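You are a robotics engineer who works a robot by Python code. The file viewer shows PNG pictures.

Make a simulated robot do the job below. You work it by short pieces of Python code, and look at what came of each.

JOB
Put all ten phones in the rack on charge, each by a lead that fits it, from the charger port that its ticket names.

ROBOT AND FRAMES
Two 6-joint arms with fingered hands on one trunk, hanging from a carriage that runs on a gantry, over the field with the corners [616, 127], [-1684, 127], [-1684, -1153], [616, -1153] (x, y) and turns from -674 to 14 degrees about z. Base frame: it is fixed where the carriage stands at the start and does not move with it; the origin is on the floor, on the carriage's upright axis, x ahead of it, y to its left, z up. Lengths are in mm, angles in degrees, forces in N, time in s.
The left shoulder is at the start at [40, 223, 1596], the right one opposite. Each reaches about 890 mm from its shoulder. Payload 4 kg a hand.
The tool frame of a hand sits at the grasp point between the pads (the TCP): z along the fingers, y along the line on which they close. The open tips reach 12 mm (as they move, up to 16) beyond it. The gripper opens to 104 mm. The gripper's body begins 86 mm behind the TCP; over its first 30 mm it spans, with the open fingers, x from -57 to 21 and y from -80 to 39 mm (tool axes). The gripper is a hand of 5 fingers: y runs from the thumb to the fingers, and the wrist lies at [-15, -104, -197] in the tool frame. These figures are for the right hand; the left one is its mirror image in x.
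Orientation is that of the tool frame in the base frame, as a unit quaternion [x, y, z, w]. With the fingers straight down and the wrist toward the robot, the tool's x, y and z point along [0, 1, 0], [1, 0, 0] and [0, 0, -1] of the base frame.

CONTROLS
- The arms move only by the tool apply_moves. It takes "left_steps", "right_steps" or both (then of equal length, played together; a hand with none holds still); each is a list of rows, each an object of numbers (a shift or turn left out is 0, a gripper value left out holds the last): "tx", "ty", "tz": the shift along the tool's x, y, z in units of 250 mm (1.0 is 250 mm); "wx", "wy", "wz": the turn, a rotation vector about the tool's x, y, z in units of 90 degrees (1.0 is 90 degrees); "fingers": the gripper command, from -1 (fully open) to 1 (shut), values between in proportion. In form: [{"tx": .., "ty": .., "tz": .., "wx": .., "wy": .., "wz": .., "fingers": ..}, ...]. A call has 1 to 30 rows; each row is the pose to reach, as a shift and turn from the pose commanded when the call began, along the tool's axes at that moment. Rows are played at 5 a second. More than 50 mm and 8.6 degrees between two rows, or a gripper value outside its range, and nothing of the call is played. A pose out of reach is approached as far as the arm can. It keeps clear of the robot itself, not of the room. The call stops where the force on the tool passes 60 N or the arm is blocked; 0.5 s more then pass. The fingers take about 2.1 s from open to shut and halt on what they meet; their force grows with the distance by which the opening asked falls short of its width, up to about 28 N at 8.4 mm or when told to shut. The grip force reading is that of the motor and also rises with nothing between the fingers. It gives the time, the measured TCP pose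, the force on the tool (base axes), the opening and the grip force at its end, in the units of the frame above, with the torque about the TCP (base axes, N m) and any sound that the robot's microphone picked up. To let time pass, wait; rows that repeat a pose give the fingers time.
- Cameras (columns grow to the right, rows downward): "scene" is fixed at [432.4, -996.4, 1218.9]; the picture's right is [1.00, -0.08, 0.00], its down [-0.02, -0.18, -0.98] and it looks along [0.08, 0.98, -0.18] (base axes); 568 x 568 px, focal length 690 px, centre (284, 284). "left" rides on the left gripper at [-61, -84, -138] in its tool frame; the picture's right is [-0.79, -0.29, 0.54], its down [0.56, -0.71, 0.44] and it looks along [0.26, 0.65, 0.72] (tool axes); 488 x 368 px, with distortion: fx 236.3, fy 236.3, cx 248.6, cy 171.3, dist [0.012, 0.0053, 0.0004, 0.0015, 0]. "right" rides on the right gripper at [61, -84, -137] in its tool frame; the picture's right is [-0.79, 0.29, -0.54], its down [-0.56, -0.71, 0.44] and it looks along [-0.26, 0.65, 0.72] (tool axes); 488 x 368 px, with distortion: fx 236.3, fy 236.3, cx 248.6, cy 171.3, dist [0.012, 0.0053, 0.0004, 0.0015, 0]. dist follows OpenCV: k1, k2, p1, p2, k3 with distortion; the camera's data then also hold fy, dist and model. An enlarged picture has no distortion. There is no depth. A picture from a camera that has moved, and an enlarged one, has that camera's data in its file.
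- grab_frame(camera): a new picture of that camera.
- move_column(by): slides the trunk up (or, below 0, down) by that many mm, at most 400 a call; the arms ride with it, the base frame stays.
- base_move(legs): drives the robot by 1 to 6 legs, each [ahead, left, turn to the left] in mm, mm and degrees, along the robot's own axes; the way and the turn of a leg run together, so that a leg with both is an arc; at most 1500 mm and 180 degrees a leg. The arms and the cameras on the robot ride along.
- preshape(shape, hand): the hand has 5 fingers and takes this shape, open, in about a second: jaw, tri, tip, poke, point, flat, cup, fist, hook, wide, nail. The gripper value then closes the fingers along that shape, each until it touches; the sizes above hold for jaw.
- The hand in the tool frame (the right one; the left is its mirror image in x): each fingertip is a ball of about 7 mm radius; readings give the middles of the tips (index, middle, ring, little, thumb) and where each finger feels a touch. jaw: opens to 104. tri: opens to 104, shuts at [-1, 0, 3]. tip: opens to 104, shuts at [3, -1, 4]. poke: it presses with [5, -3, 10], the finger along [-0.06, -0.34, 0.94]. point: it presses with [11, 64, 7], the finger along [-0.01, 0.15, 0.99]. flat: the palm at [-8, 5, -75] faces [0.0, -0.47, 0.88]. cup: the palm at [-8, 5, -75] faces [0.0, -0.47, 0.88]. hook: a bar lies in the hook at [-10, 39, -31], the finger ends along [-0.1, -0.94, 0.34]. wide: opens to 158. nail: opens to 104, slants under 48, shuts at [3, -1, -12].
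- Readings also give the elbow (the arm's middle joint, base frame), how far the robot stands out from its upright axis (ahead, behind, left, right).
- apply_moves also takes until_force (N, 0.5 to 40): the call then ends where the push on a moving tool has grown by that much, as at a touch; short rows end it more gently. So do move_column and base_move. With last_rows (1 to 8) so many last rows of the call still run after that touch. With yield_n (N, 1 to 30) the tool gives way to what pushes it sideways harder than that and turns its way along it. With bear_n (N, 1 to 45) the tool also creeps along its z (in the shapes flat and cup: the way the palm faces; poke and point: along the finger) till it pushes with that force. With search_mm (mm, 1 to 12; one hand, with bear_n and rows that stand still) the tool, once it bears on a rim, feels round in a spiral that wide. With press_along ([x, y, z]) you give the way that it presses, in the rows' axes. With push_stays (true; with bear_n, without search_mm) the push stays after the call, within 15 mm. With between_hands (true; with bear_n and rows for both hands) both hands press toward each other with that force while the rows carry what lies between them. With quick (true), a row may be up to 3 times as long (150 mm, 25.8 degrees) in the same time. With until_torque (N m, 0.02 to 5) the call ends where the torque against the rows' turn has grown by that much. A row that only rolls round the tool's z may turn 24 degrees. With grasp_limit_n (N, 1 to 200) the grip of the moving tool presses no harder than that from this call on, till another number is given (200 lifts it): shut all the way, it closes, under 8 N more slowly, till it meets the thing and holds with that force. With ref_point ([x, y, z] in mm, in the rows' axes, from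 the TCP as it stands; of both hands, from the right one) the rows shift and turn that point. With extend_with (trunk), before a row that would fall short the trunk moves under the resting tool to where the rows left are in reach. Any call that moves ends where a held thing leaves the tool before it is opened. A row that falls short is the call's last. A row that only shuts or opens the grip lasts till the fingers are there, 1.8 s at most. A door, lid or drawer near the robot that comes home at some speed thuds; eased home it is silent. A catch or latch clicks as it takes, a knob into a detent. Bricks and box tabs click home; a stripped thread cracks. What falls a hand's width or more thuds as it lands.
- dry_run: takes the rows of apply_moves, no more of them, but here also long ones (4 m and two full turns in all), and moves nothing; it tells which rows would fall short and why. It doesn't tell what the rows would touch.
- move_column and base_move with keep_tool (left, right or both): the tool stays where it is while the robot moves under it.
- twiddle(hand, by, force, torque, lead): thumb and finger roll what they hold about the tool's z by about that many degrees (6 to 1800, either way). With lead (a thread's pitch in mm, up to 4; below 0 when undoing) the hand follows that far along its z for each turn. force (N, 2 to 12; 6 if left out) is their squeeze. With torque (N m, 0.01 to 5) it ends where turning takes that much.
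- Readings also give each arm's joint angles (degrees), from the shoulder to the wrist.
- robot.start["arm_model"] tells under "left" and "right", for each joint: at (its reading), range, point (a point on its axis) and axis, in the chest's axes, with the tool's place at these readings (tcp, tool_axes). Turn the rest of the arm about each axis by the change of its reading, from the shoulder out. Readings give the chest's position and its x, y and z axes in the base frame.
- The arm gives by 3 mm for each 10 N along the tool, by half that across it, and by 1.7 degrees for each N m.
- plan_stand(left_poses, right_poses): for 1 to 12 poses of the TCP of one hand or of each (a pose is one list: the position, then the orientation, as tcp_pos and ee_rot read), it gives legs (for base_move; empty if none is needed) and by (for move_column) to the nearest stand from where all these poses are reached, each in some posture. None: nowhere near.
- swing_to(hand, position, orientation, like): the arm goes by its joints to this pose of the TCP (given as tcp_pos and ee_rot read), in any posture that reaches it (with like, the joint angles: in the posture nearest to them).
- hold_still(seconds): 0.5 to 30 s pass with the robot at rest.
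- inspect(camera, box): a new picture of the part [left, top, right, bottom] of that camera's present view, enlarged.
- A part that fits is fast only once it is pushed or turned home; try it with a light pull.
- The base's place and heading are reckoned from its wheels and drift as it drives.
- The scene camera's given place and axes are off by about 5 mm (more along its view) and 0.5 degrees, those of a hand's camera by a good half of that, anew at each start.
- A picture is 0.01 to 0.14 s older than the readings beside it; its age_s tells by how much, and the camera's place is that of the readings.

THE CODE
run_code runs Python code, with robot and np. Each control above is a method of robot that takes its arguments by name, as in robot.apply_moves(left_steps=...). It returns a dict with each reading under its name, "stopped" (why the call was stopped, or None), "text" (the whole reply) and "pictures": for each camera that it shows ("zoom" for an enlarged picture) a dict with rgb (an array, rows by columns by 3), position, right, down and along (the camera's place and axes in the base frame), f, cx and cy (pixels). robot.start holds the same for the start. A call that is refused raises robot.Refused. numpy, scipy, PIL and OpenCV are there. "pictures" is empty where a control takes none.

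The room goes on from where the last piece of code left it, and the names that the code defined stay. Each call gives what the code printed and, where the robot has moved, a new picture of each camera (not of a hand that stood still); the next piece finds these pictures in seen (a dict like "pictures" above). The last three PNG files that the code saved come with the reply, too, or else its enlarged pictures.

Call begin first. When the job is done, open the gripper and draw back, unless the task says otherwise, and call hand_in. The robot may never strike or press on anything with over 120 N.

Request:
begin()

```text
The code runs in /workdir/runs/start0.
time_s: 0.0
left_tcp_pos: [407.4, 341.5, 1162.0]
left_ee_rot: [0.707, 0.707, 0.0, 0.001]
left_contact_force: [0.2, 0.1, -0.6]
left_moment: [0.0, 0.02, -0.03]
left_grip_width: 103.4
left_grip_force: 0.0
left_shape: jaw
left_fingertips: [[-11.3, 57.8, 3.5], [10.2, 59.4, 3.9], [31.0, 59.1, 0.6], [55.5, 55.4, -18.1], [0.3, -59.1, 1.8]]
left_joint angles: [-13.5, 21.8, 0.0, 124.5, 14.3, -72.5, 12.7]
left_elbow: [-4.1, 349.4, 1278.7]
right_tcp_pos: [620.6, -44.9, 1031.2]
right_ee_rot: [0.71, 0.704, -0.003, 0.004]
right_contact_force: [0.6, -0.2, 0.7]
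right_moment: [0.0, -0.02, 0.01]
right_grip_width: 103.7
right_grip_force: 0.1
right_shape: jaw
right_fingertips: [[10.4, 57.7, 3.3], [-9.8, 58.7, 3.8], [-30.4, 59.0, 0.6], [-54.9, 55.0, -19.1], [-0.1, -58.8, 2.4]]
right_joint angles: [28.1, -10.8, 0.0, 52.7, 163.9, 44.7, -170.1]
right_elbow: [226.5, -159.0, 1312.5]
trunk travel left (down, up): [-769.0, 31.0]
robot x, y, heading: [2.2, 1.4, -0.1]
stands out: [697.0, 94.0, 418.0, 288.0]
chest position: [0.1, 0.5, 1596.2]
chest axes: [[1.0, 0.0, 0.0], [0.0, 1.0, 0.0], [0.0, 0.0, 1.0]]
at 0 s; pictures: scene, right, left
```

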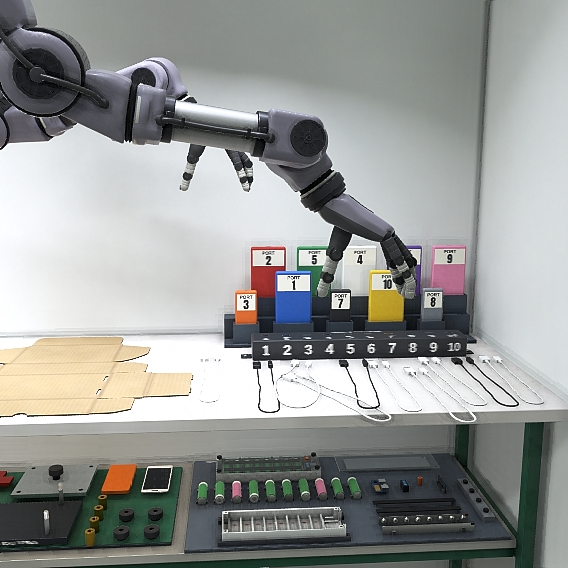

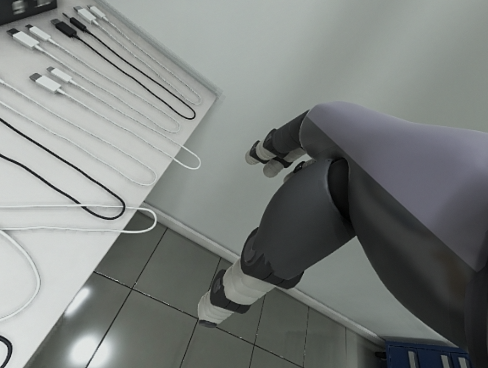

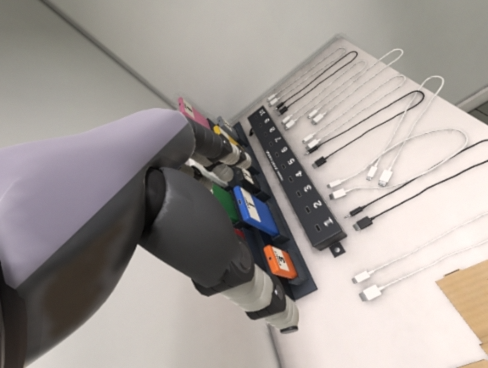

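```python
print(robot.start.keys())
print(robot.start['text'] if 'text' in robot.start else '')
for k,v in robot.start['pictures'].items():
    print(k,{a:(b if a!='rgb' else b.shape) for a,b in v.items()})
print(robot.start['arm_model'])
r=robot.inspect(camera='scene',box=[215,225,495,365])
r=robot.inspect(camera='scene',box=[185,330,375,440])
r=robot.inspect(camera='scene',box=[365,330,555,440])
print(r['text'])
print({a:(b if a!='rgb' else b.shape) for a,b in r['pictures']['zoom'].items()})
```

```text
dict_keys(['stopped', 'text', 'time_s', 'left_tcp_pos', 'left_ee_rot', 'left_contact_force', 'left_moment', 'left_grip_width', 'left_grip_force', 'left_shape', 'left_fingertips', 'left_joint angles', 'left_elbow', 'right_tcp_pos', 'right_ee_rot', 'right_contact_force', 'right_moment', 'right_grip_width', 'right_grip_force', 'right_shape', 'right_fingertips', 'right_joint angles', 'right_elbow', 'trunk travel left (down, up)', 'robot x, y, heading', 'stands out', 'chest position', 'chest axes', 'pictures', 'arm_model'])
time_s: 0.0
left_tcp_pos: [407.4, 341.5, 1162.0]
left_ee_rot: [0.707, 0.707, 0.0, 0.001]
left_contact_force: [0.2, 0.1, -0.6]
left_moment: [0.0, 0.02, -0.03]
left_grip_width: 103.4
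left_grip_force: 0.0
left_shape: jaw
left_fingertips: [[-11.3, 57.8, 3.5], [10.2, 59.4, 3.9], [31.0, 59.1, 0.6], [55.5, 55.4, -18.1], [0.3, -59.1, 1.8]]
left_joint angles: [-13.5, 21.8, 0.0, 124.5, 14.3, -72.5, 12.7]
left_elbow: [-4.1, 349.4, 1278.7]
right_tcp_pos: [620.6, -44.9, 1031.2]
right_ee_rot: [0.71, 0.704, -0.003, 0.004]
right_contact_force: [0.6, -0.2, 0.7]
right_moment: [0.0, -0.02, 0.01]
right_grip_width: 103.7
right_grip_force: 0.1
right_shape: jaw
right_fingertips: [[10.4, 57.7, 3.3], [-9.8, 58.7, 3.8], [-30.4, 59.0, 0.6], [-54.9, 55.0, -19.1], [-0.1, -58.8, 2.4]]
right_joint angles: [28.1, -10.8, 0.0, 52.7, 163.9, 44.7, -170.1]
right_elbow: [226.5, -159.0, 1312.5]
trunk travel left (down, up): [-769.0, 31.0]
robot x, y, heading: [2.2, 1.4, -0.1]
stands out: [697.0, 94.0, 418.0, 288.0]
chest position: [0.1, 0.5, 1596.2]
chest axes: [[1.0, 0.0, 0.0], [0.0, 1.0, 0.0], [0.0, 0.0, 1.0]]
scene {'position': array([ 432.4, -996.4, 1218.9]), 'right': array([ 0.9966, -0.0829,  0.    ]), 'down': array([-0.0152, -0.183 , -0.983 ]), 'along': array([ 0.0815,  0.9796, -0.1836]), 'f': 690.1, 'cx': 284.0, 'cy': 284.0, 'age_s': 0.038, 'rgb': (568, 568, 3)}
right {'position': array([ 539. ,   18.7, 1168.7]), 'right': array([ 0.2837, -0.785 ,  0.5506]), 'down': array([-0.7078, -0.5589, -0.4321]), 'along': array([ 0.6469, -0.2672, -0.7142]), 'f': 236.3, 'cx': 248.6, 'cy': 171.3, 'fy': 236.3, 'dist': array([0.012 , 0.0053, 0.0004, 0.0015, 0.    ]), 'model': 'radial', 'age_s': 0.036, 'rgb': (368, 488, 3)}
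left {'position': array([ 324. ,  279.9, 1299.8]), 'right': array([-0.2893, -0.7892, -0.5416]), 'down': array([-0.7061,  0.5581, -0.4361]), 'along': array([ 0.6464,  0.2563, -0.7187]), 'f': 236.3, 'cx': 248.6, 'cy': 171.3, 'fy': 236.3, 'dist': array([0.012 , 0.0053, 0.0004, 0.0015, 0.    ]), 'model': 'radial', 'age_s': 0.047, 'rgb': (368, 488, 3)}
{'left': {'at': [-13.46, 21.77, 0.0, 124.51, 14.33, -72.52, 12.73], 'range': [[-66.0, 170.0], [-23.0, 147.0], [0.0, 0.0], [2.0, 144.0], [-164.0, 164.0], [-115.0, 115.0], [-172.0, 172.0]], 'point': [[40.0, 152.3, 0.0], [40.0, 223.0, 0.0], [17.7, 261.3, -93.2], [-4.9, 350.6, -317.8], [97.7, 339.1, -312.7], [302.7, 356.0, -237.2], [335.8, 356.0, -281.1]], 'axis': [[0.0, -1.0, 0.0], [0.9725, 0.0, -0.2327], [0.0, 0.0, 0.0], [-0.0863, -0.9287, -0.3607], [-0.9238, 0.2102, -0.32], [-0.1759, -0.9754, -0.1327], [-0.6018, -0.0001, 0.7986]], 'slides': [False, False, False, False, False, False, False], 'tcp': [407.1, 341.0, -434.5], 'tool_axes': [[0.0, 1.0, 0.0001], [1.0, 0.0, 0.0], [0.0, 0.0001, -1.0]]}, 'right': {'at': [28.12, -10.77, 0.0, 52.73, 163.86, 44.74, -170.09], 'range': [[-66.0, 170.0], [-23.0, 147.0], [0.0, 0.0], [2.0, 144.0], [-164.0, 164.0], [-115.0, 115.0], [-172.0, 172.0]], 'point': [[40.0, -152.4, 0.0], [40.0, -223.0, 0.0], [87.8, -203.7, -89.4], [226.0, -158.7, -283.9], [318.1, -143.0, -328.2], [516.2, -57.6, -366.6], [549.4, -58.2, -410.5]], 'axis': [[0.0, -1.0, 0.0], [-0.882, 0.0, -0.4713], [0.0, 0.0, 0.0], [0.0881, -0.9824, -0.1648], [0.9823, 0.1132, -0.1496], [-0.1306, 0.985, -0.1127], [0.603, -0.0113, -0.7976]], 'slides': [False, False, False, False, False, False, False], 'tcp': [621.1, -45.1, -563.8], 'tool_axes': [[0.0068, 0.9999, -0.009], [1.0, -0.0068, 0.0016], [0.0015, -0.009, -1.0]]}}
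2.99 times; it has an f, cx and cy of its own
{'position': array([ 432.4, -996.4, 1218.9]), 'right': array([ 0.9966, -0.0829,  0.    ]), 'down': array([-0.0152, -0.183 , -0.983 ]), 'along': array([ 0.0815,  0.9796, -0.1836]), 'f': 2063.1, 'cx': -242.1, 'cy': -17.9, 'age_s': 0.038, 'rgb': (568, 568, 3)}
at 0 s; pictures: 002_zoom.png, 003_zoom.png, 004_zoom.png
```

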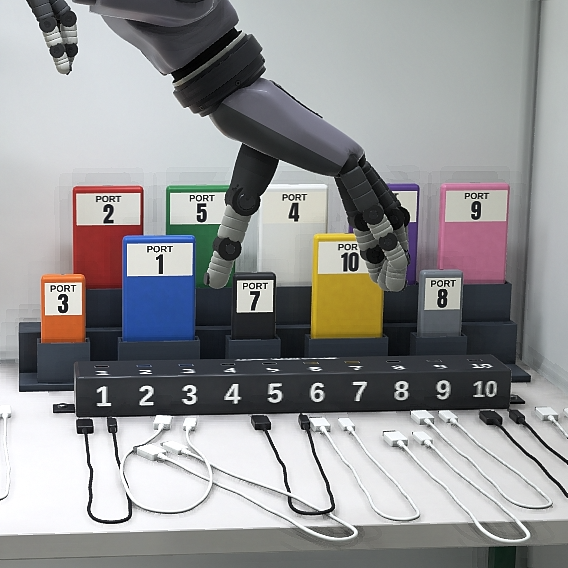

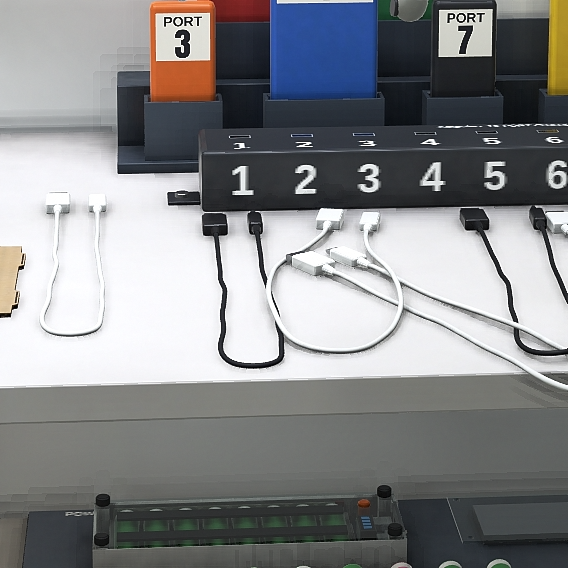

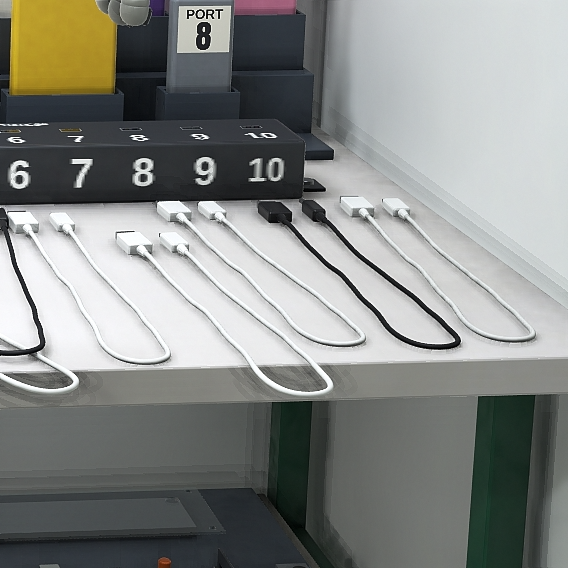

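```python
import time, cv2
from scipy.spatial.transform import Rotation as Rot
from PIL import Image
np.set_printoptions(precision=2,suppress=True,linewidth=160)
def ray(p,u,v):
    if 'dist' in p and p['dist'] is not None:
        K=np.array([[p['f'],0,p['cx']],[0,p.get('fy',p['f']),p['cy']],[0,0,1.]])
        x,y=cv2.undistortPoints(np.array([[[u,v]]],float),K,np.array(p['dist'],float))[0,0]
    else:
        x=(u-p['cx'])/p['f'];y=(v-p['cy'])/p['f']
    d=x*np.array(p['right'])+y*np.array(p['down'])+np.array(p['along'])
    return np.array(p['position'],float),d/np.linalg.norm(d)
def proj(p,P):
    P=np.atleast_2d(np.array(P,float))-np.array(p['position'])
    x=P@p['right'];y=P@p['down'];z=P@p['along']
    x=x/z;y=y/z
    if 'dist' in p and p['dist'] is not None:
        k1,k2,p1,p2,k3=p['dist'];r2=x*x+y*y;c=1+k1*r2+k2*r2*r2
        x,y=x*c+2*p1*x*y+p2*(r2+2*x*x),y*c+p1*(r2+2*y*y)+2*p2*x*y
    return np.squeeze(np.c_[x*p['f']+p['cx'],y*p['f']+p['cy']])
def tri(*obs):
    A=np.zeros((3,3));b=np.zeros(3);rs=[]
    for p,u,v in obs:
        o,d=ray(p,u,v);M=np.eye(3)-np.outer(d,d);A+=M;b+=M@o;rs.append((o,M))
    X=np.linalg.solve(A,b)
    return X,np.array([np.linalg.norm(M@(X-o)) for o,M in rs])
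def onz(p,u,v,z):
    o,d=ray(p,u,v);return o+d*(z-o[2])/d[2]
S=robot.start['pictures']
print(tri((S['scene'],204,360),(S['left'],370,293)))
print(tri((S['scene'],257,366),(S['left'],363,223)))
print(tri((S['scene'],457,361),(S['left'],281,106),(S['right'],66,29)))
print(tri((S['scene'],246,291),(S['left'],268,255)))
print(tri((S['scene'],293,271),(S['left'],238,205)))
print(tri((S['scene'],266,338),(S['left'],318,229)))
print(tri((S['scene'],514,405),(S['left'],355,52),(S['right'],191,117)))
import os;print(os.listdir('.'))
```

```text
(array([381.3 , 335.56, 817.45]), array([2.04, 2.04]))
(array([484.38, 279.12, 819.51]), array([2.15, 2.15]))
(array([879.63, 278.02, 824.34]), array([3.56, 7.53, 6.07]))
(array([471.22, 433.64, 937.23]), array([0.32, 0.32]))
(array([568.21, 440.36, 975.18]), array([3.61, 3.61]))
(array([504.75, 353.4 , 853.97]), array([3.72, 3.72]))
(array([891.2 ,  39.15, 817.03]), array([3.88, 3.62, 5.51]))
['now.json', '.link', '.new', '.mark', '.shown', 'printed.txt', 'pics']
at 0 s; pictures: none, as the robot has not moved
```

```python
sc=S['scene']
for n,uv in dict(backwall_l=(20,333),backwall_m=(200,331),corner=(474,335),rightwall=(560,392),frontedge=(100,424),frontedge2=(560,411)).items():
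    print(n,onz(sc,*uv,818))
print('left cam corner',onz(S['left'],338,36,818), 'right cam corner',onz(S['right'],217,96,818))
AM=robot.start['arm_model']
def fk(side,q,pts=False):
    m=AM[side];R=np.eye(3);t=np.zeros(3);P=[]
    for i in range(7):
        p=np.array(m['point'][i]);P.append(R@p+t)
        a=np.array(m['axis'][i])
        if np.linalg.norm(a)<.5: continue
        Ri=Rot.from_rotvec(a/np.linalg.norm(a)*np.radians(q[i]-m['at'][i])).as_matrix()
        t=R@(p-Ri@p)+t;R=R@Ri
    T=R@np.array(m['tcp'])+t;Rt=R@np.array(m['tool_axes']).T
    return (T,Rt,np.array(P)) if pts else (T,Rt)
print(fk('left',AM['left']['at']),Rot.from_quat(robot.start['left_ee_rot']).as_matrix())
print(fk('right',AM['right']['at']),Rot.from_quat(robot.start['right_ee_rot']).as_matrix())
print(fk('left',[0]*7,True))
r=robot.inspect(camera='left',box=[240,90,360,260])
r=robot.inspect(camera='right',box=[0,0,130,110])
print([m for m in dir(robot) if not m.startswith('_')])
```

```text
backwall_l [-43.55 583.04 818.  ]
backwall_m [367.05 567.25 818.  ]
corner [987.43 479.33 818.  ]
rightwall [999.94  94.02 818.  ]
frontedge [236.35  13.21 818.  ]
frontedge2 [957.34   7.51 818.  ]
left cam corner [995.75  24.71 818.  ] right cam corner [988.97  27.22 818.  ]
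(array([ 407.1,  341. , -434.5]), array([[ 0.,  1.,  0.],
       [ 1.,  0.,  0.],
       [ 0.,  0., -1.]])) [[ 0.  1.  0.]
 [ 1.  0. -0.]
 [-0.  0. -1.]]
(array([ 621.1,  -45.1, -563.8]), array([[ 0.01,  1.  ,  0.  ],
       [ 1.  , -0.01, -0.01],
       [-0.01,  0.  , -1.  ]])) [[ 0.01  1.    0.  ]
 [ 1.   -0.01 -0.01]
 [-0.01  0.   -1.  ]]
(array([   4.74,  270.55, -873.29]), array([[ 0. ,  0.8, -0.6],
       [ 1. , -0. ,  0. ],
       [-0. , -0.6, -0.8]]), array([[  40.  ,  152.3 ,    0.  ],
       [  40.  ,  223.  ,    0.  ],
       [  40.01,  223.03, -103.2 ],
       [  70.31,  222.99, -344.06],
       [  40.04,  223.01, -442.89],
       [  40.07,  285.57, -652.89],
       [  40.09,  285.57, -707.87]]))
['Refused', 'start']
at 0 s; pictures: 005_zoom.png, 006_zoom.png
```

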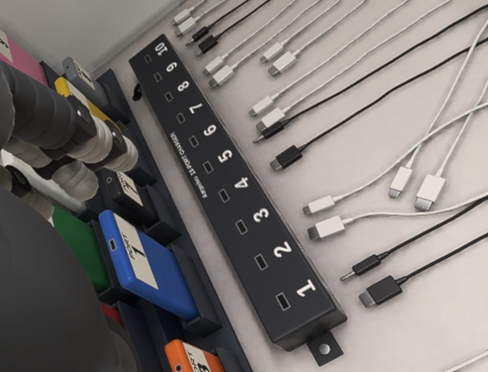

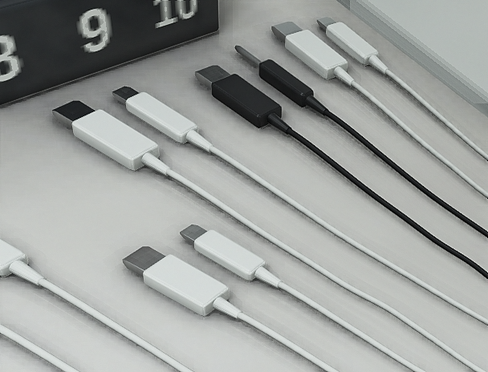

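```python
lib=r'''
import time, cv2, numpy as np
from scipy.spatial.transform import Rotation as Rot
from scipy.optimize import least_squares
from PIL import Image
ST={}
def upd(r):
    for k,v in r.items():
        if k not in('pictures','text'): ST[k]=v
    return r
def pose(side):
    return np.array(ST[side+'_tcp_pos'],float),Rot.from_quat(ST[side+'_ee_rot']).as_matrix()
def chest():
    return np.array(ST['chest position'],float),np.array(ST['chest axes'],float).T
def Rz(a): return Rot.from_euler('z',a,degrees=True).as_matrix()
def Rx(a): return Rot.from_euler('x',a,degrees=True).as_matrix()
def Ry(a): return Rot.from_euler('y',a,degrees=True).as_matrix()
def unit(v):
    v=np.array(v,float);return v/np.linalg.norm(v)
def Ryz(y,z):
    z=unit(z);y=np.array(y,float);y=unit(y-z*(y@z));return np.c_[np.cross(y,z),y,z]
def rodr(a,t):
    K=np.array([[0,-a[2],a[1]],[a[2],0,-a[0]],[-a[1],a[0],0]]);return np.eye(3)+np.sin(t)*K+(1-np.cos(t))*K@K
JI=[0,1,3,4,5,6]
def fkj(side,q):
    m=AM[side];R=np.eye(3);t=np.zeros(3);P=[];A=[]
    for i in JI:
        p=np.array(m['point'][i]);a=unit(m['axis'][i]);P.append(R@p+t);A.append(R@a)
        Ri=rodr(a,np.radians(q[i]-m['at'][i]));t=R@(p-Ri@p)+t;R=R@Ri
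    T=R@np.array(m['tcp'])+t;Rt=R@np.array(m['tool_axes']).T
    P=np.array(P);A=np.array(A)
    J=np.r_[np.cross(A,T-P).T,A.T*200]
    return T,Rt,J,P
def ik(side,p,R,q0,ch=None,it=40):
    cp,cR=ch if ch is not None else chest()
    pl=cR.T@(np.array(p)-cp);Rl=cR.T@R
    rg=np.array(AM[side]['range']);q=np.array(q0,float)
    for k in range(it):
        T,Rt,J,P=fkj(side,q)
        e=np.r_[pl-T,200*Rot.from_matrix(Rl@Rt.T).as_rotvec()]
        if np.linalg.norm(e)<.3:break
        d=J.T@np.linalg.solve(J@J.T+25*np.eye(6),e)
        d*=min(1,.5/np.abs(d).max())
        q[JI]+=np.degrees(d);q=np.clip(q,rg[:,0],rg[:,1])
    return q,np.linalg.norm(e),(P@cR.T+cp)
def ikall(side,p,R,ch=None):
    out=[]
    for q5 in(-120,-40,40,120):
        for q6 in(-50,50):
            for q7 in (-110,0,110):
                q,e,P=ik(side,p,R,[20,20,0,70,q5,q6,q7],ch,30)
                if e<1 and not any(np.abs(q-o[0]).max()<5 for o in out): out.append((q,P))
    return out
def margin(side,q):
    rg=np.array(AM[side]['range']);return np.minimum(q-rg[:,0],rg[:,1]-q)[JI].min()
def rows_for(side,way,step=40,astep=7.5,fingers=None):
    p0,R0=pose(side);rows=[];pp,RR=p0,R0
    for p,R in way:
        p=np.array(p,float);rv=Rot.from_matrix(RR.T@R).as_rotvec()
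        n=max(1,int(np.ceil(max(np.linalg.norm(p-pp)/step,np.degrees(np.linalg.norm(rv))/astep))))
        for k in range(1,n+1):
            rows.append((pp+(p-pp)*k/n,RR@Rot.from_rotvec(rv*k/n).as_matrix()))
        pp,RR=p,R
    return rows
def rel(p0,R0,p,R,fingers=None):
    t=R0.T@(p-p0)/250;w=np.degrees(Rot.from_matrix(R0.T@R).as_rotvec())/90
    d=dict(tx=t[0],ty=t[1],tz=t[2],wx=w[0],wy=w[1],wz=w[2])
    if fingers is not None:d['fingers']=fingers
    return {k:float(v) for k,v in d.items()}
def path(side,way,step=40,astep=7.5,fingers=None,**kw):
    rows=rows_for(side,way,step,astep);r=None
    while rows:
        p0,R0=pose(side);ch=rows[:20];rows=rows[20:]
        r=upd(robot.apply_moves(**{side+'_steps':[rel(p0,R0,p,R,fingers) for p,R in ch]},**kw))
        e=np.linalg.norm(pose(side)[0]-ch[-1][0])
        if r['stopped'] or (e>6 and not kw):
            print('STOP',r['stopped'],'err',round(e,1),r['text'][-400:]);break
    return r
def goto(side,p,R=None,**kw):
    return path(side,[(p,pose(side)[1] if R is None else R)],**kw)
def simpath(side,way,q0=None,ch=None,verbose=False):
    q=np.array(ST[side+'_joint angles'] if q0 is None else q0,float);m=999;me=0;jump=0;Q=[]
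    for p,R in rows_for(side,way):
        q2,e,P=ik(side,p,R,q,ch);jump=max(jump,np.abs(q2-q).max());q=q2;m=min(m,margin(side,q));me=max(me,e);Q.append(P)
        if verbose:print(q,round(e,1))
    Q=np.array(Q).reshape(-1,3)
    return dict(q=q.round(),margin=round(m),err=round(me,1),jump=round(jump),maxx=round(Q[:,0].max()),maxy=round(Q[:,1].max()),minz=round(Q[:,2].min()))
def show(side):
    p,R=pose(side);print(side,p,'y',R[:,1],'z',R[:,2],'F',ST[side+'_contact_force'],'w',ST[side+'_grip_width'],'gf',ST[side+'_grip_force'],'q',ST[side+'_joint angles'])
'''
open('lib1.py','w').write(lib);exec(lib)
upd(robot.start)
t=time.time()
a=np.radians(45);zt=(0,np.sin(a),-np.cos(a))
for side in('right','left'):
  for hd,cp in [(90,(500,-250,1400)),(90,(600,-150,1450)),(45,(300,-150,1400))]:
    for yy in(1,-1):
        s=ikall(side,(650,270,825),Ryz((yy,0,0),zt),(np.array(cp),Rz(hd)))
        print(side,hd,cp,yy,[(q.round(),P[2].round()) for q,P in s])
print(time.time()-t)
```

```text
right 90 (500, -250, 1400) 1 [(array([  4., -21.,   0.,  54., -92., -51., 161.]), array([ 602., -158., 1081.])), (array([  2., -19.,   0.,  80., 108.,  53., -49.]), array([ 611., -171., 1076.]))]
right 90 (500, -250, 1400) -1 [(array([   2.,   -2.,    0.,   87.,   46.,  -55., -122.]), array([ 714., -166., 1057.])), (array([   4.,    7.,    0.,   65., -111.,   46.,   35.]), array([ 764., -158., 1061.]))]
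right 90 (600, -150, 1450) 1 []
right 90 (600, -150, 1450) -1 [(array([ -11.,  -16.,    0.,   89.,   38.,  -47., -133.]), array([ 728., -144., 1119.])), (array([ -10.,   -6.,    0.,   69., -114.,   37.,   24.]), array([ 789., -138., 1107.]))]
right 45 (300, -150, 1400) 1 [(array([  4., -22.,   0.,  69., 134.,  21., -94.]), array([ 430., -149., 1085.]))]
right 45 (300, -150, 1400) -1 [(array([  41.,   -7.,    0.,    7., -120.,   63.,   -3.]), array([ 632.,  -76., 1162.])), (array([  34.,  -14.,    0.,   38.,   47.,  -73., -158.]), array([ 580.,  -71., 1141.]))]
left 90 (500, -250, 1400) 1 []
left 90 (500, -250, 1400) -1 []
left 90 (600, -150, 1450) 1 [(array([  -8.,  -17.,    0.,   63., -122.,   31.,   21.]), array([ 478., -126., 1120.]))]
left 90 (600, -150, 1450) -1 []
left 45 (300, -150, 1400) 1 [(array([  4., -16.,   0.,  74., 158.,  23., 128.]), array([ 275.,    3., 1072.]))]
left 45 (300, -150, 1400) -1 []
3.0199906826019287
at 0 s; pictures: none, as the robot has not moved
```

```python
r=upd(robot.base_move(legs=[[0,-250,0]]));print(r['text'])
r=upd(robot.swing_to(hand='right',position=[407,-341-250,1162],orientation=[.7071,.7071,0,0],like=[-13.5,21.8,0,124.5,14.3,-72.5,12.7]));print(r['text'])
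```

```text
time_s: 2.1
left_tcp_pos: [407.6, 94.5, 1160.1]
left_ee_rot: [0.706, 0.708, 0.0, 0.001]
left_contact_force: [0.1, -0.3, 0.3]
left_moment: [0.0, -0.01, 0.04]
left_grip_width: 103.4
left_grip_force: 0.1
left_shape: jaw
left_fingertips: [[-11.3, 57.8, 3.5], [10.2, 59.4, 3.9], [31.0, 59.1, 0.6], [55.5, 55.4, -18.1], [0.3, -59.1, 1.8]]
left_joint angles: [-13.4, 21.8, 0.0, 124.5, 14.3, -72.5, 12.7]
left_elbow: [-6.0, 103.8, 1280.1]
right_tcp_pos: [621.8, -291.9, 1031.7]
right_ee_rot: [0.708, 0.706, -0.003, 0.004]
right_contact_force: [0.7, 0.8, -0.6]
right_moment: [-0.01, 0.03, -0.01]
right_grip_width: 103.7
right_grip_force: 0.1
right_shape: jaw
right_fingertips: [[10.4, 57.7, 3.3], [-9.8, 58.7, 3.8], [-30.4, 59.0, 0.6], [-54.9, 55.0, -19.1], [-0.1, -58.8, 2.4]]
right_joint angles: [28.1, -10.8, 0.0, 52.7, 163.9, 44.7, -170.1]
right_elbow: [229.1, -405.7, 1311.6]
trunk travel left (down, up): [-769.0, 31.0]
robot x, y, heading: [-0.7, -246.0, 0.2]
stands out: [697.0, 94.0, 418.0, 288.0]
chest position: [-0.2, -246.8, 1594.7]
chest axes: [[1.0, 0.0024, 0.0], [-0.0024, 1.0, -0.0001], [0.0, 0.0001, 1.0]]
time_s: 6.1
left_tcp_pos: [407.6, 94.1, 1160.1]
left_ee_rot: [0.706, 0.708, 0.0, 0.001]
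left_contact_force: [-0.4, -0.1, 0.0]
left_moment: [0.01, 0.02, 0.01]
left_grip_width: 103.4
left_grip_force: 0.0
left_shape: jaw
left_fingertips: [[-11.3, 57.8, 3.5], [10.2, 59.4, 3.9], [31.0, 59.1, 0.6], [55.5, 55.4, -18.1], [0.3, -59.1, 1.8]]
left_joint angles: [-13.5, 21.8, 0.0, 124.5, 14.3, -72.5, 12.7]
left_elbow: [-7.3, 103.5, 1280.0]
right_tcp_pos: [407.0, -592.2, 1161.7]
right_ee_rot: [0.707, 0.708, -0.001, -0.001]
right_contact_force: [0.0, -0.4, 0.5]
right_moment: [0.0, -0.02, 0.01]
right_grip_width: 103.7
right_grip_force: 0.0
right_shape: jaw
right_fingertips: [[10.4, 57.7, 3.3], [-9.8, 58.7, 3.8], [-30.4, 59.0, 0.6], [-54.9, 55.0, -19.1], [-0.1, -58.8, 2.4]]
right_joint angles: [-14.0, 23.6, 0.0, 124.7, 15.4, -71.9, 13.9]
right_elbow: [-5.8, -607.5, 1283.8]
trunk travel left (down, up): [-769.0, 31.0]
robot x, y, heading: [-0.7, -246.5, 0.2]
stands out: [483.0, 94.0, 418.0, 429.0]
chest position: [-0.1, -247.3, 1594.9]
chest axes: [[1.0, 0.0024, 0.0001], [-0.0024, 1.0, 0.0001], [-0.0001, -0.0001, 1.0]]
at 6 s; pictures: scene, right, left
```

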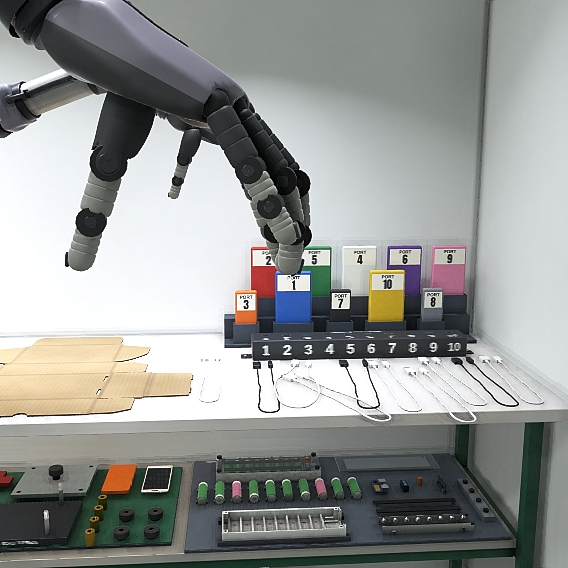

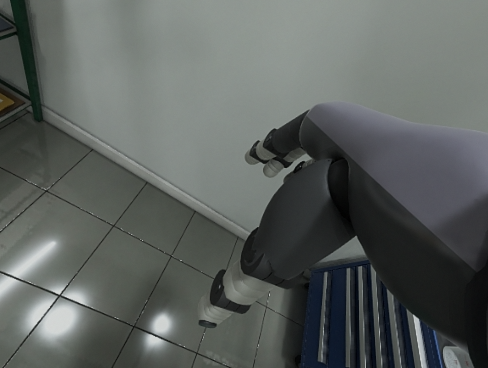

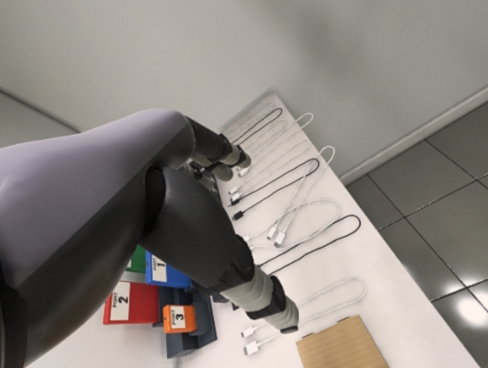

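```python
def fing(side,v,n=2,**kw):
    return upd(robot.apply_moves(**{side+'_steps':[dict(fingers=float(v))]*n},**kw))
def tile(ims,name,cols=2):
    h=max(i.shape[0] for i in ims);w=max(i.shape[1] for i in ims);rows=(len(ims)+cols-1)//cols
    o=np.zeros((h*rows,w*cols,3),np.uint8)
    for k,i in enumerate(ims): o[k//cols*h:k//cols*h+i.shape[0],k%cols*w:k%cols*w+i.shape[1]]=i
    Image.fromarray(o).save(name)
def zoom(cam,box): return robot.inspect(camera=cam,box=[int(round(b)) for b in box])['pictures']['zoom']
for sh in('nail','tip','tri'):
    upd(robot.preshape(shape=sh,hand='right'));ims=[]
    for v in(-1,0,.4,.6,.8,1):
        r=fing('right',v);print(sh,v,r['right_grip_width'],r['right_fingertips'])
        if v in(.4,.8):
            ims.append(zoom('scene',[70,70,310,310])['rgb']);ims.append(r['pictures']['right']['rgb'])
    tile(ims,sh+'.png')
```

```text
nail -1 99.2 [[10.5, 56.7, 2.2], [-10.9, -4.0, -47.0], [-26.3, -8.5, -55.1], [-42.7, -10.1, -62.0], [0.0, -59.9, 2.5]]
nail 0 52.5 [[9.4, 32.2, -8.8], [-10.9, -4.0, -47.0], [-25.5, -8.3, -56.3], [-41.9, -9.2, -61.9], [-0.4, -34.3, -9.4]]
nail 0.4 30.5 [[8.0, 21.8, -11.5], [-10.9, -4.0, -47.0], [-26.6, -7.6, -54.0], [-42.0, -10.2, -61.8], [0.9, -23.2, -13.1]]
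Traceback (most recent call last):
  File "code6", line 14, in <module>
    ims.append(zoom('scene',[70,70,310,310])['rgb']);ims.append(r['pictures']['right']['rgb'])
                                                                ~~~~~~~~~~~~~^^^^^^^^^
KeyError: 'right'
at 11 s; pictures: scene, right, 014_zoom.png
```

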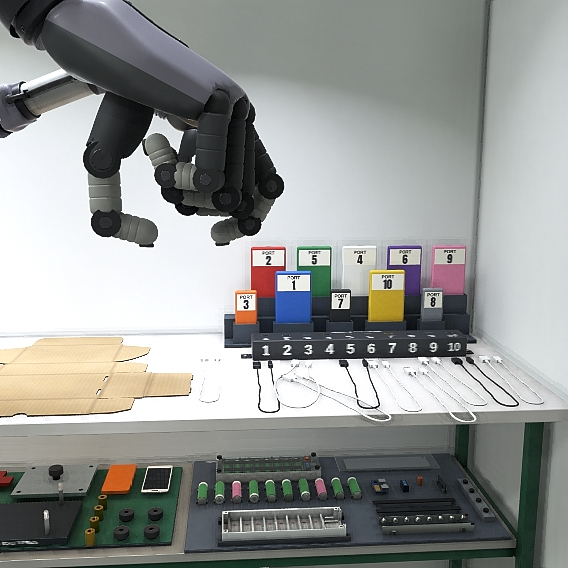

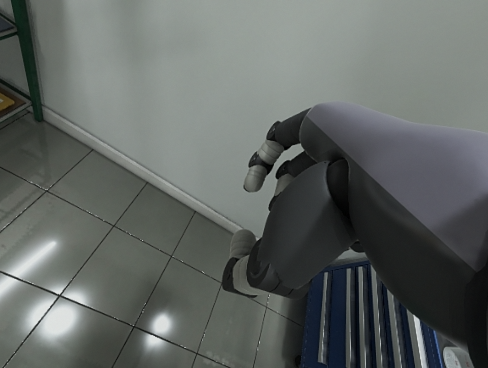

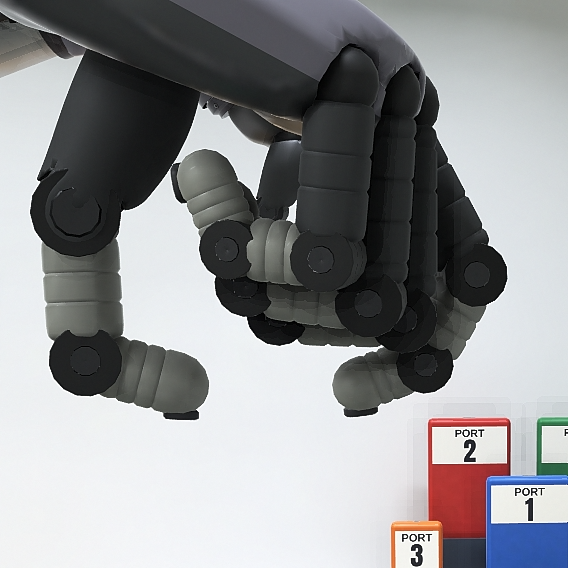

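```python
def grab(cam): return robot.grab_frame(camera=cam)['pictures'][cam]
print(r['pictures'].keys())
FT={}
for sh in('nail','tip','tri'):
    upd(robot.preshape(shape=sh,hand='right'));ims=[]
    for v in(-1,0,.4,.6,.7,.8,.9,1):
        r=fing('right',v);print(sh,v,r['right_grip_width'],r['right_fingertips']);FT[sh,v]=r['right_fingertips']
        if v in(.6,.8):
            ims.append(zoom('scene',[70,90,310,330])['rgb']);ims.append(zoom('right',[190,130,350,290])['rgb'])
    tile(ims,sh+'.png')
```

```text
dict_keys([])
nail -1 96.4 [[10.9, 56.3, 3.5], [-10.9, -4.0, -47.0], [-26.6, -7.6, -54.0], [-42.0, -10.2, -61.8], [-0.2, -58.7, 2.1]]
nail 0 51.7 [[9.1, 32.9, -8.3], [-10.9, -4.0, -47.0], [-26.6, -7.6, -54.0], [-42.4, -8.9, -62.4], [1.3, -34.3, -10.1]]
nail 0.4 30.1 [[8.4, 22.1, -10.5], [-10.9, -4.0, -47.0], [-26.6, -7.6, -54.0], [-41.9, -10.0, -62.0], [0.4, -23.1, -12.8]]
nail 0.6 20.2 [[6.9, 15.5, -11.9], [-10.9, -4.0, -47.0], [-26.6, -7.6, -54.0], [-41.7, -9.0, -61.0], [-0.7, -18.1, -13.0]]
nail 0.7 13.9 [[6.7, 14.2, -12.1], [-10.9, -4.0, -47.0], [-26.2, -6.9, -56.0], [-41.7, -10.0, -61.3], [0.3, -15.4, -12.2]]
nail 0.8 10.3 [[7.4, 10.6, -12.4], [-10.9, -4.0, -47.0], [-26.2, -6.9, -56.0], [-41.7, -10.0, -61.3], [-0.5, -13.0, -14.3]]
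nail 0.9 4.3 [[6.7, 8.4, -12.0], [-10.6, -4.0, -47.8], [-26.2, -6.9, -56.0], [-41.7, -10.0, -61.3], [0.8, -9.3, -13.9]]
nail 1 0.0 [[5.9, -4.4, -17.3], [-9.8, -2.8, -51.5], [-26.8, -6.7, -60.3], [-41.3, -9.7, -65.2], [-2.9, 4.2, -19.2]]
tip -1 97.5 [[10.9, 56.5, 3.1], [-9.5, -4.0, -46.8], [-26.2, -6.3, -54.9], [-42.3, -10.4, -61.8], [-0.7, -58.4, 1.4]]
tip 0 50.4 [[8.0, 31.6, 4.1], [-9.5, -4.0, -46.8], [-25.8, -7.6, -54.9], [-41.1, -9.5, -60.9], [-0.1, -33.3, 2.7]]
tip 0.4 31.6 [[6.5, 22.5, 4.3], [-9.5, -4.0, -46.8], [-25.8, -7.6, -54.9], [-42.6, -10.7, -62.1], [-0.4, -24.6, 2.7]]
tip 0.6 20.7 [[6.7, 17.1, 3.6], [-9.5, -4.0, -46.8], [-25.7, -7.2, -55.0], [-42.6, -10.7, -62.1], [-0.6, -17.4, 3.4]]
tip 0.7 14.3 [[8.0, 13.1, 4.7], [-9.5, -4.0, -46.8], [-25.7, -7.2, -55.0], [-42.6, -10.7, -62.1], [0.0, -13.9, 2.4]]
tip 0.8 12.0 [[7.1, 12.9, 4.2], [-9.5, -4.0, -46.8], [-25.6, -7.2, -55.9], [-42.6, -10.7, -62.1], [0.3, -12.0, 3.2]]
tip 0.9 5.5 [[6.1, 4.0, 1.9], [-10.0, -3.7, -49.5], [-25.8, -6.5, -56.9], [-41.1, -8.9, -64.2], [0.0, -6.2, 0.7]]
tip 1 0.0 [[4.2, -14.2, -4.8], [-10.5, -2.1, -51.8], [-25.8, -7.2, -60.0], [-41.8, -9.5, -64.8], [-3.9, 9.1, -4.1]]
tri -1 102.5 [[10.9, 57.5, 2.9], [-9.3, 59.1, 5.0], [-25.6, -7.1, -54.7], [-42.7, -10.9, -61.6], [-0.5, -60.6, 1.2]]
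tri 0 51.5 [[8.8, 33.9, 3.3], [-9.5, 32.6, 3.9], [-25.6, -7.1, -54.7], [-42.7, -10.9, -61.6], [0.5, -33.2, 2.8]]
tri 0.4 31.5 [[7.5, 22.3, 3.9], [-9.8, 22.1, 3.7], [-26.2, -6.3, -55.5], [-42.7, -10.9, -61.6], [-0.3, -23.9, 3.0]]
tri 0.6 19.9 [[6.8, 17.3, 4.2], [-10.0, 17.8, 4.1], [-26.1, -7.2, -54.7], [-41.9, -9.1, -61.9], [0.3, -17.9, 2.3]]
tri 0.7 17.5 [[7.0, 15.5, 4.3], [-9.9, 15.1, 4.1], [-26.1, -7.2, -54.7], [-41.9, -9.1, -61.9], [0.3, -14.5, 3.1]]
tri 0.8 10.6 [[6.1, 12.2, 3.8], [-9.7, 12.4, 4.0], [-26.1, -7.2, -54.7], [-42.2, -9.4, -62.3], [0.8, -12.7, 3.0]]
tri 0.9 4.0 [[5.3, 10.3, 3.7], [-10.4, 10.1, 4.1], [-26.1, -7.2, -54.7], [-42.2, -9.4, -62.3], [-0.3, -10.4, 2.5]]
tri 1 0.0 [[6.3, 4.2, 4.1], [-9.3, -0.1, 2.0], [-26.3, -7.0, -60.0], [-42.5, -10.0, -64.1], [-0.4, -1.0, 1.4]]
at 42 s; pictures: scene, right, nail.png, tip.png, tri.png
```

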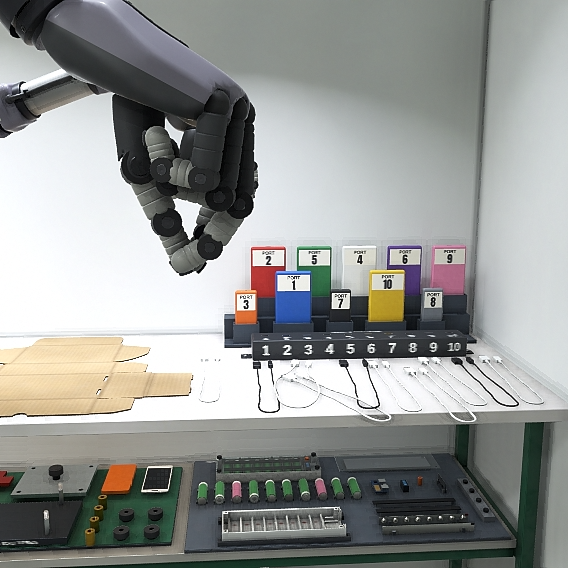

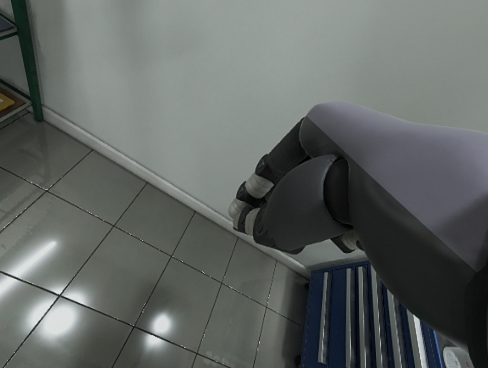

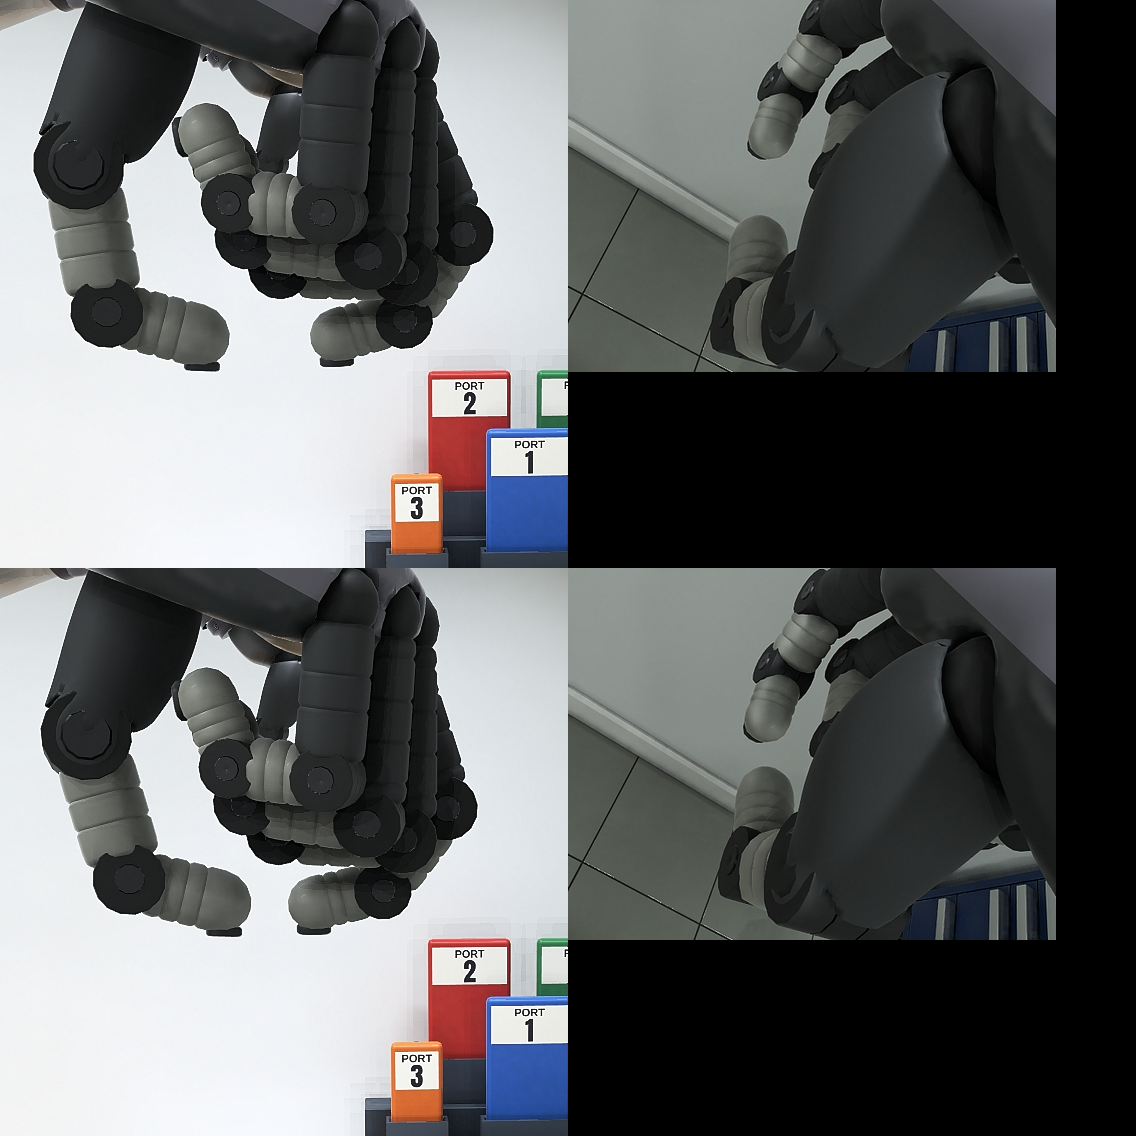

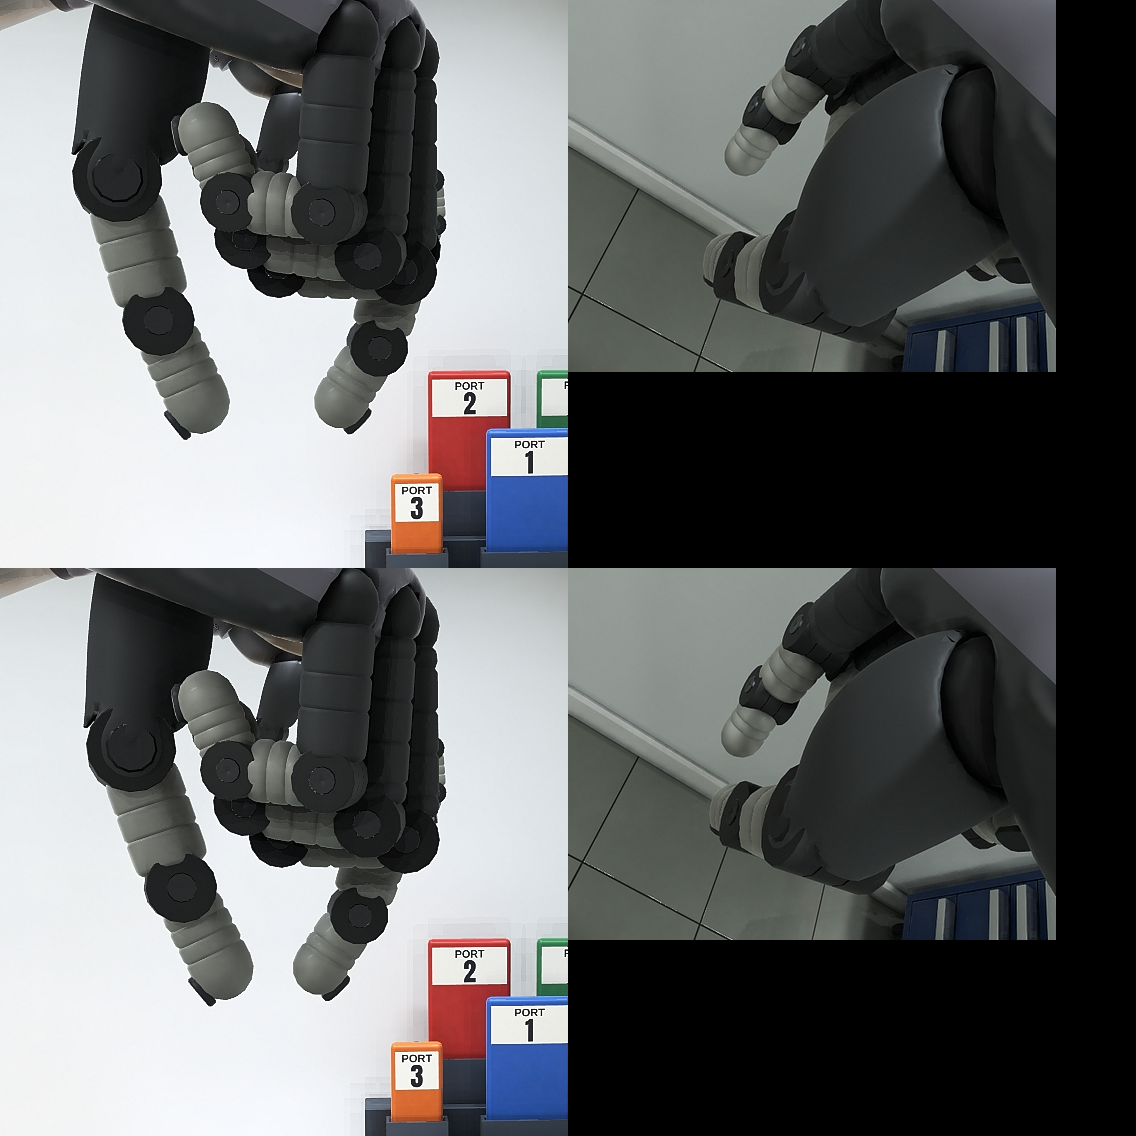

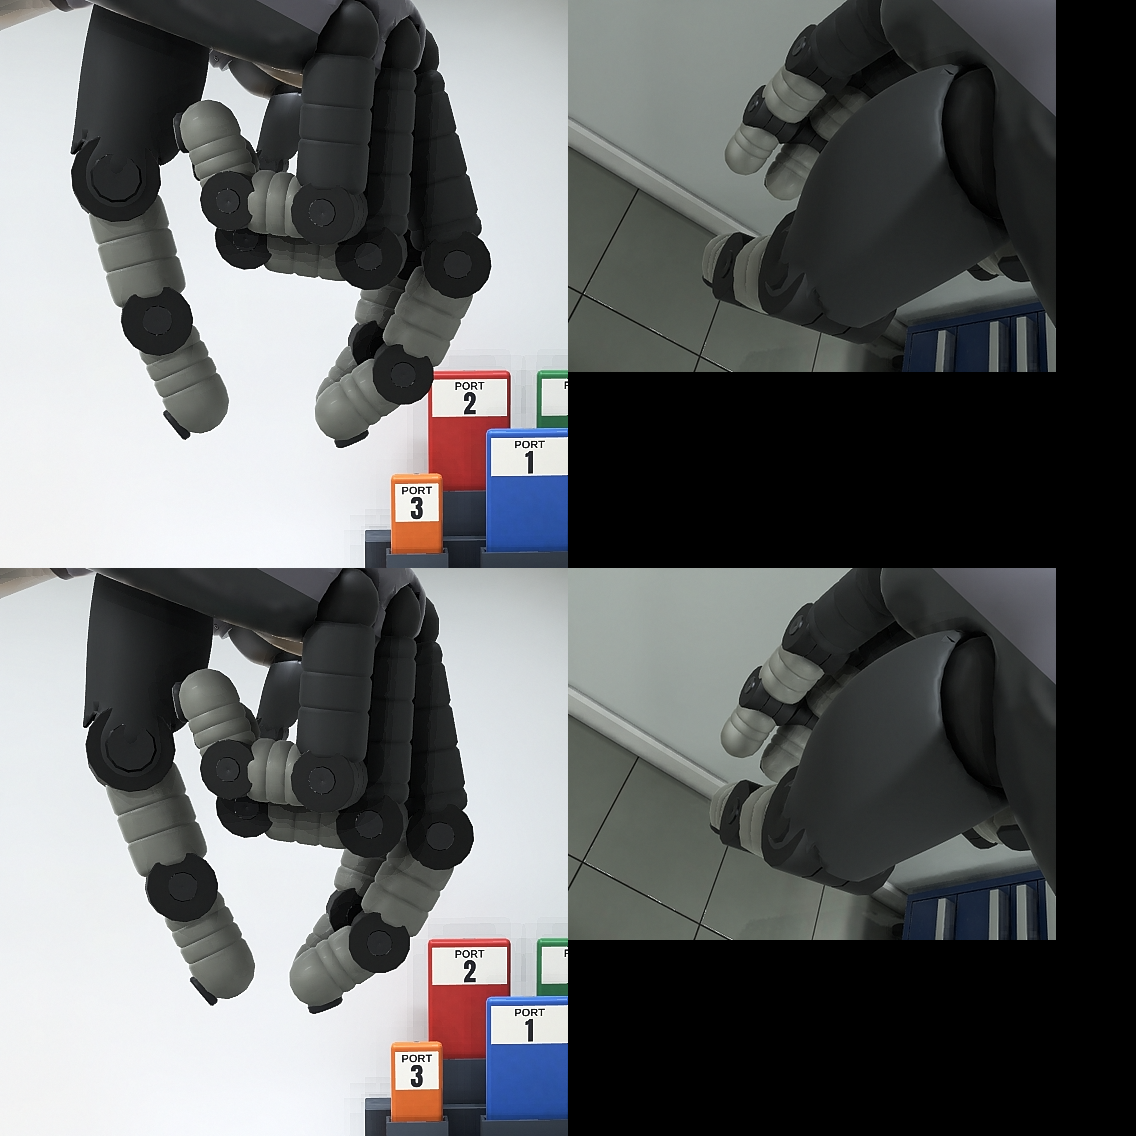

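```python
upd(robot.preshape(shape='tip',hand='right'))
t=time.time()
r=upd(robot.base_move(legs=[[0,0,-90]]));print(r['stopped'],r['robot x, y, heading'],time.time()-t)
a=[grab('left')['rgb'],grab('right')['rgb']]
r=upd(robot.base_move(legs=[[0,0,-90]]));print(r['stopped'],r['robot x, y, heading'])
a+=[grab('left')['rgb'],grab('right')['rgb']]
r=upd(robot.base_move(legs=[[0,0,-90]]));print(r['text'])
tile(a,'a.png')
```

```text
None [-3.3, -245.8, -91.1] 2.5646750926971436
None [0.1, -244.8, 178.6]
time_s: 57.4
left_tcp_pos: [-326.8, 171.6, 1161.0]
left_ee_rot: [0.016, 1.0, 0.0, 0.0]
left_contact_force: [-1.8, -0.8, -0.3]
left_moment: [0.01, -0.05, -0.01]
left_grip_width: 103.6
left_grip_force: 0.1
left_shape: jaw
left_fingertips: [[-11.3, 57.8, 3.5], [10.2, 59.4, 3.9], [31.0, 59.1, 0.6], [55.5, 55.4, -18.1], [0.3, -59.1, 1.8]]
left_joint angles: [-13.4, 21.7, 0.0, 124.5, 14.3, -72.5, 12.7]
left_elbow: [-351.8, -238.4, 1278.5]
right_tcp_pos: [358.4, 147.6, 1161.3]
right_ee_rot: [0.016, 1.0, 0.0, 0.0]
right_contact_force: [-0.3, 1.1, -0.2]
right_moment: [0.02, -0.01, 0.0]
right_grip_width: 100.5
right_grip_force: 0.0
right_shape: tip
right_fingertips: [[11.0, 58.1, 3.1], [-10.7, -4.0, -46.8], [-26.0, -6.8, -55.2], [-41.6, -10.3, -61.3], [-0.4, -59.6, 1.3]]
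right_joint angles: [-14.0, 23.4, 0.0, 124.6, 15.4, -71.9, 13.7]
right_elbow: [357.7, -266.0, 1281.6]
trunk travel left (down, up): [-769.0, 31.0]
robot x, y, heading: [-3.6, -248.6, 88.0]
stands out: [483.0, 94.0, 418.0, 428.0]
chest position: [-0.2, -246.9, 1594.9]
chest axes: [[0.033, 0.9995, 0.0], [-0.9995, 0.033, 0.0], [0.0, 0.0, 1.0]]
at 57 s; pictures: scene, right, left, a.png
```

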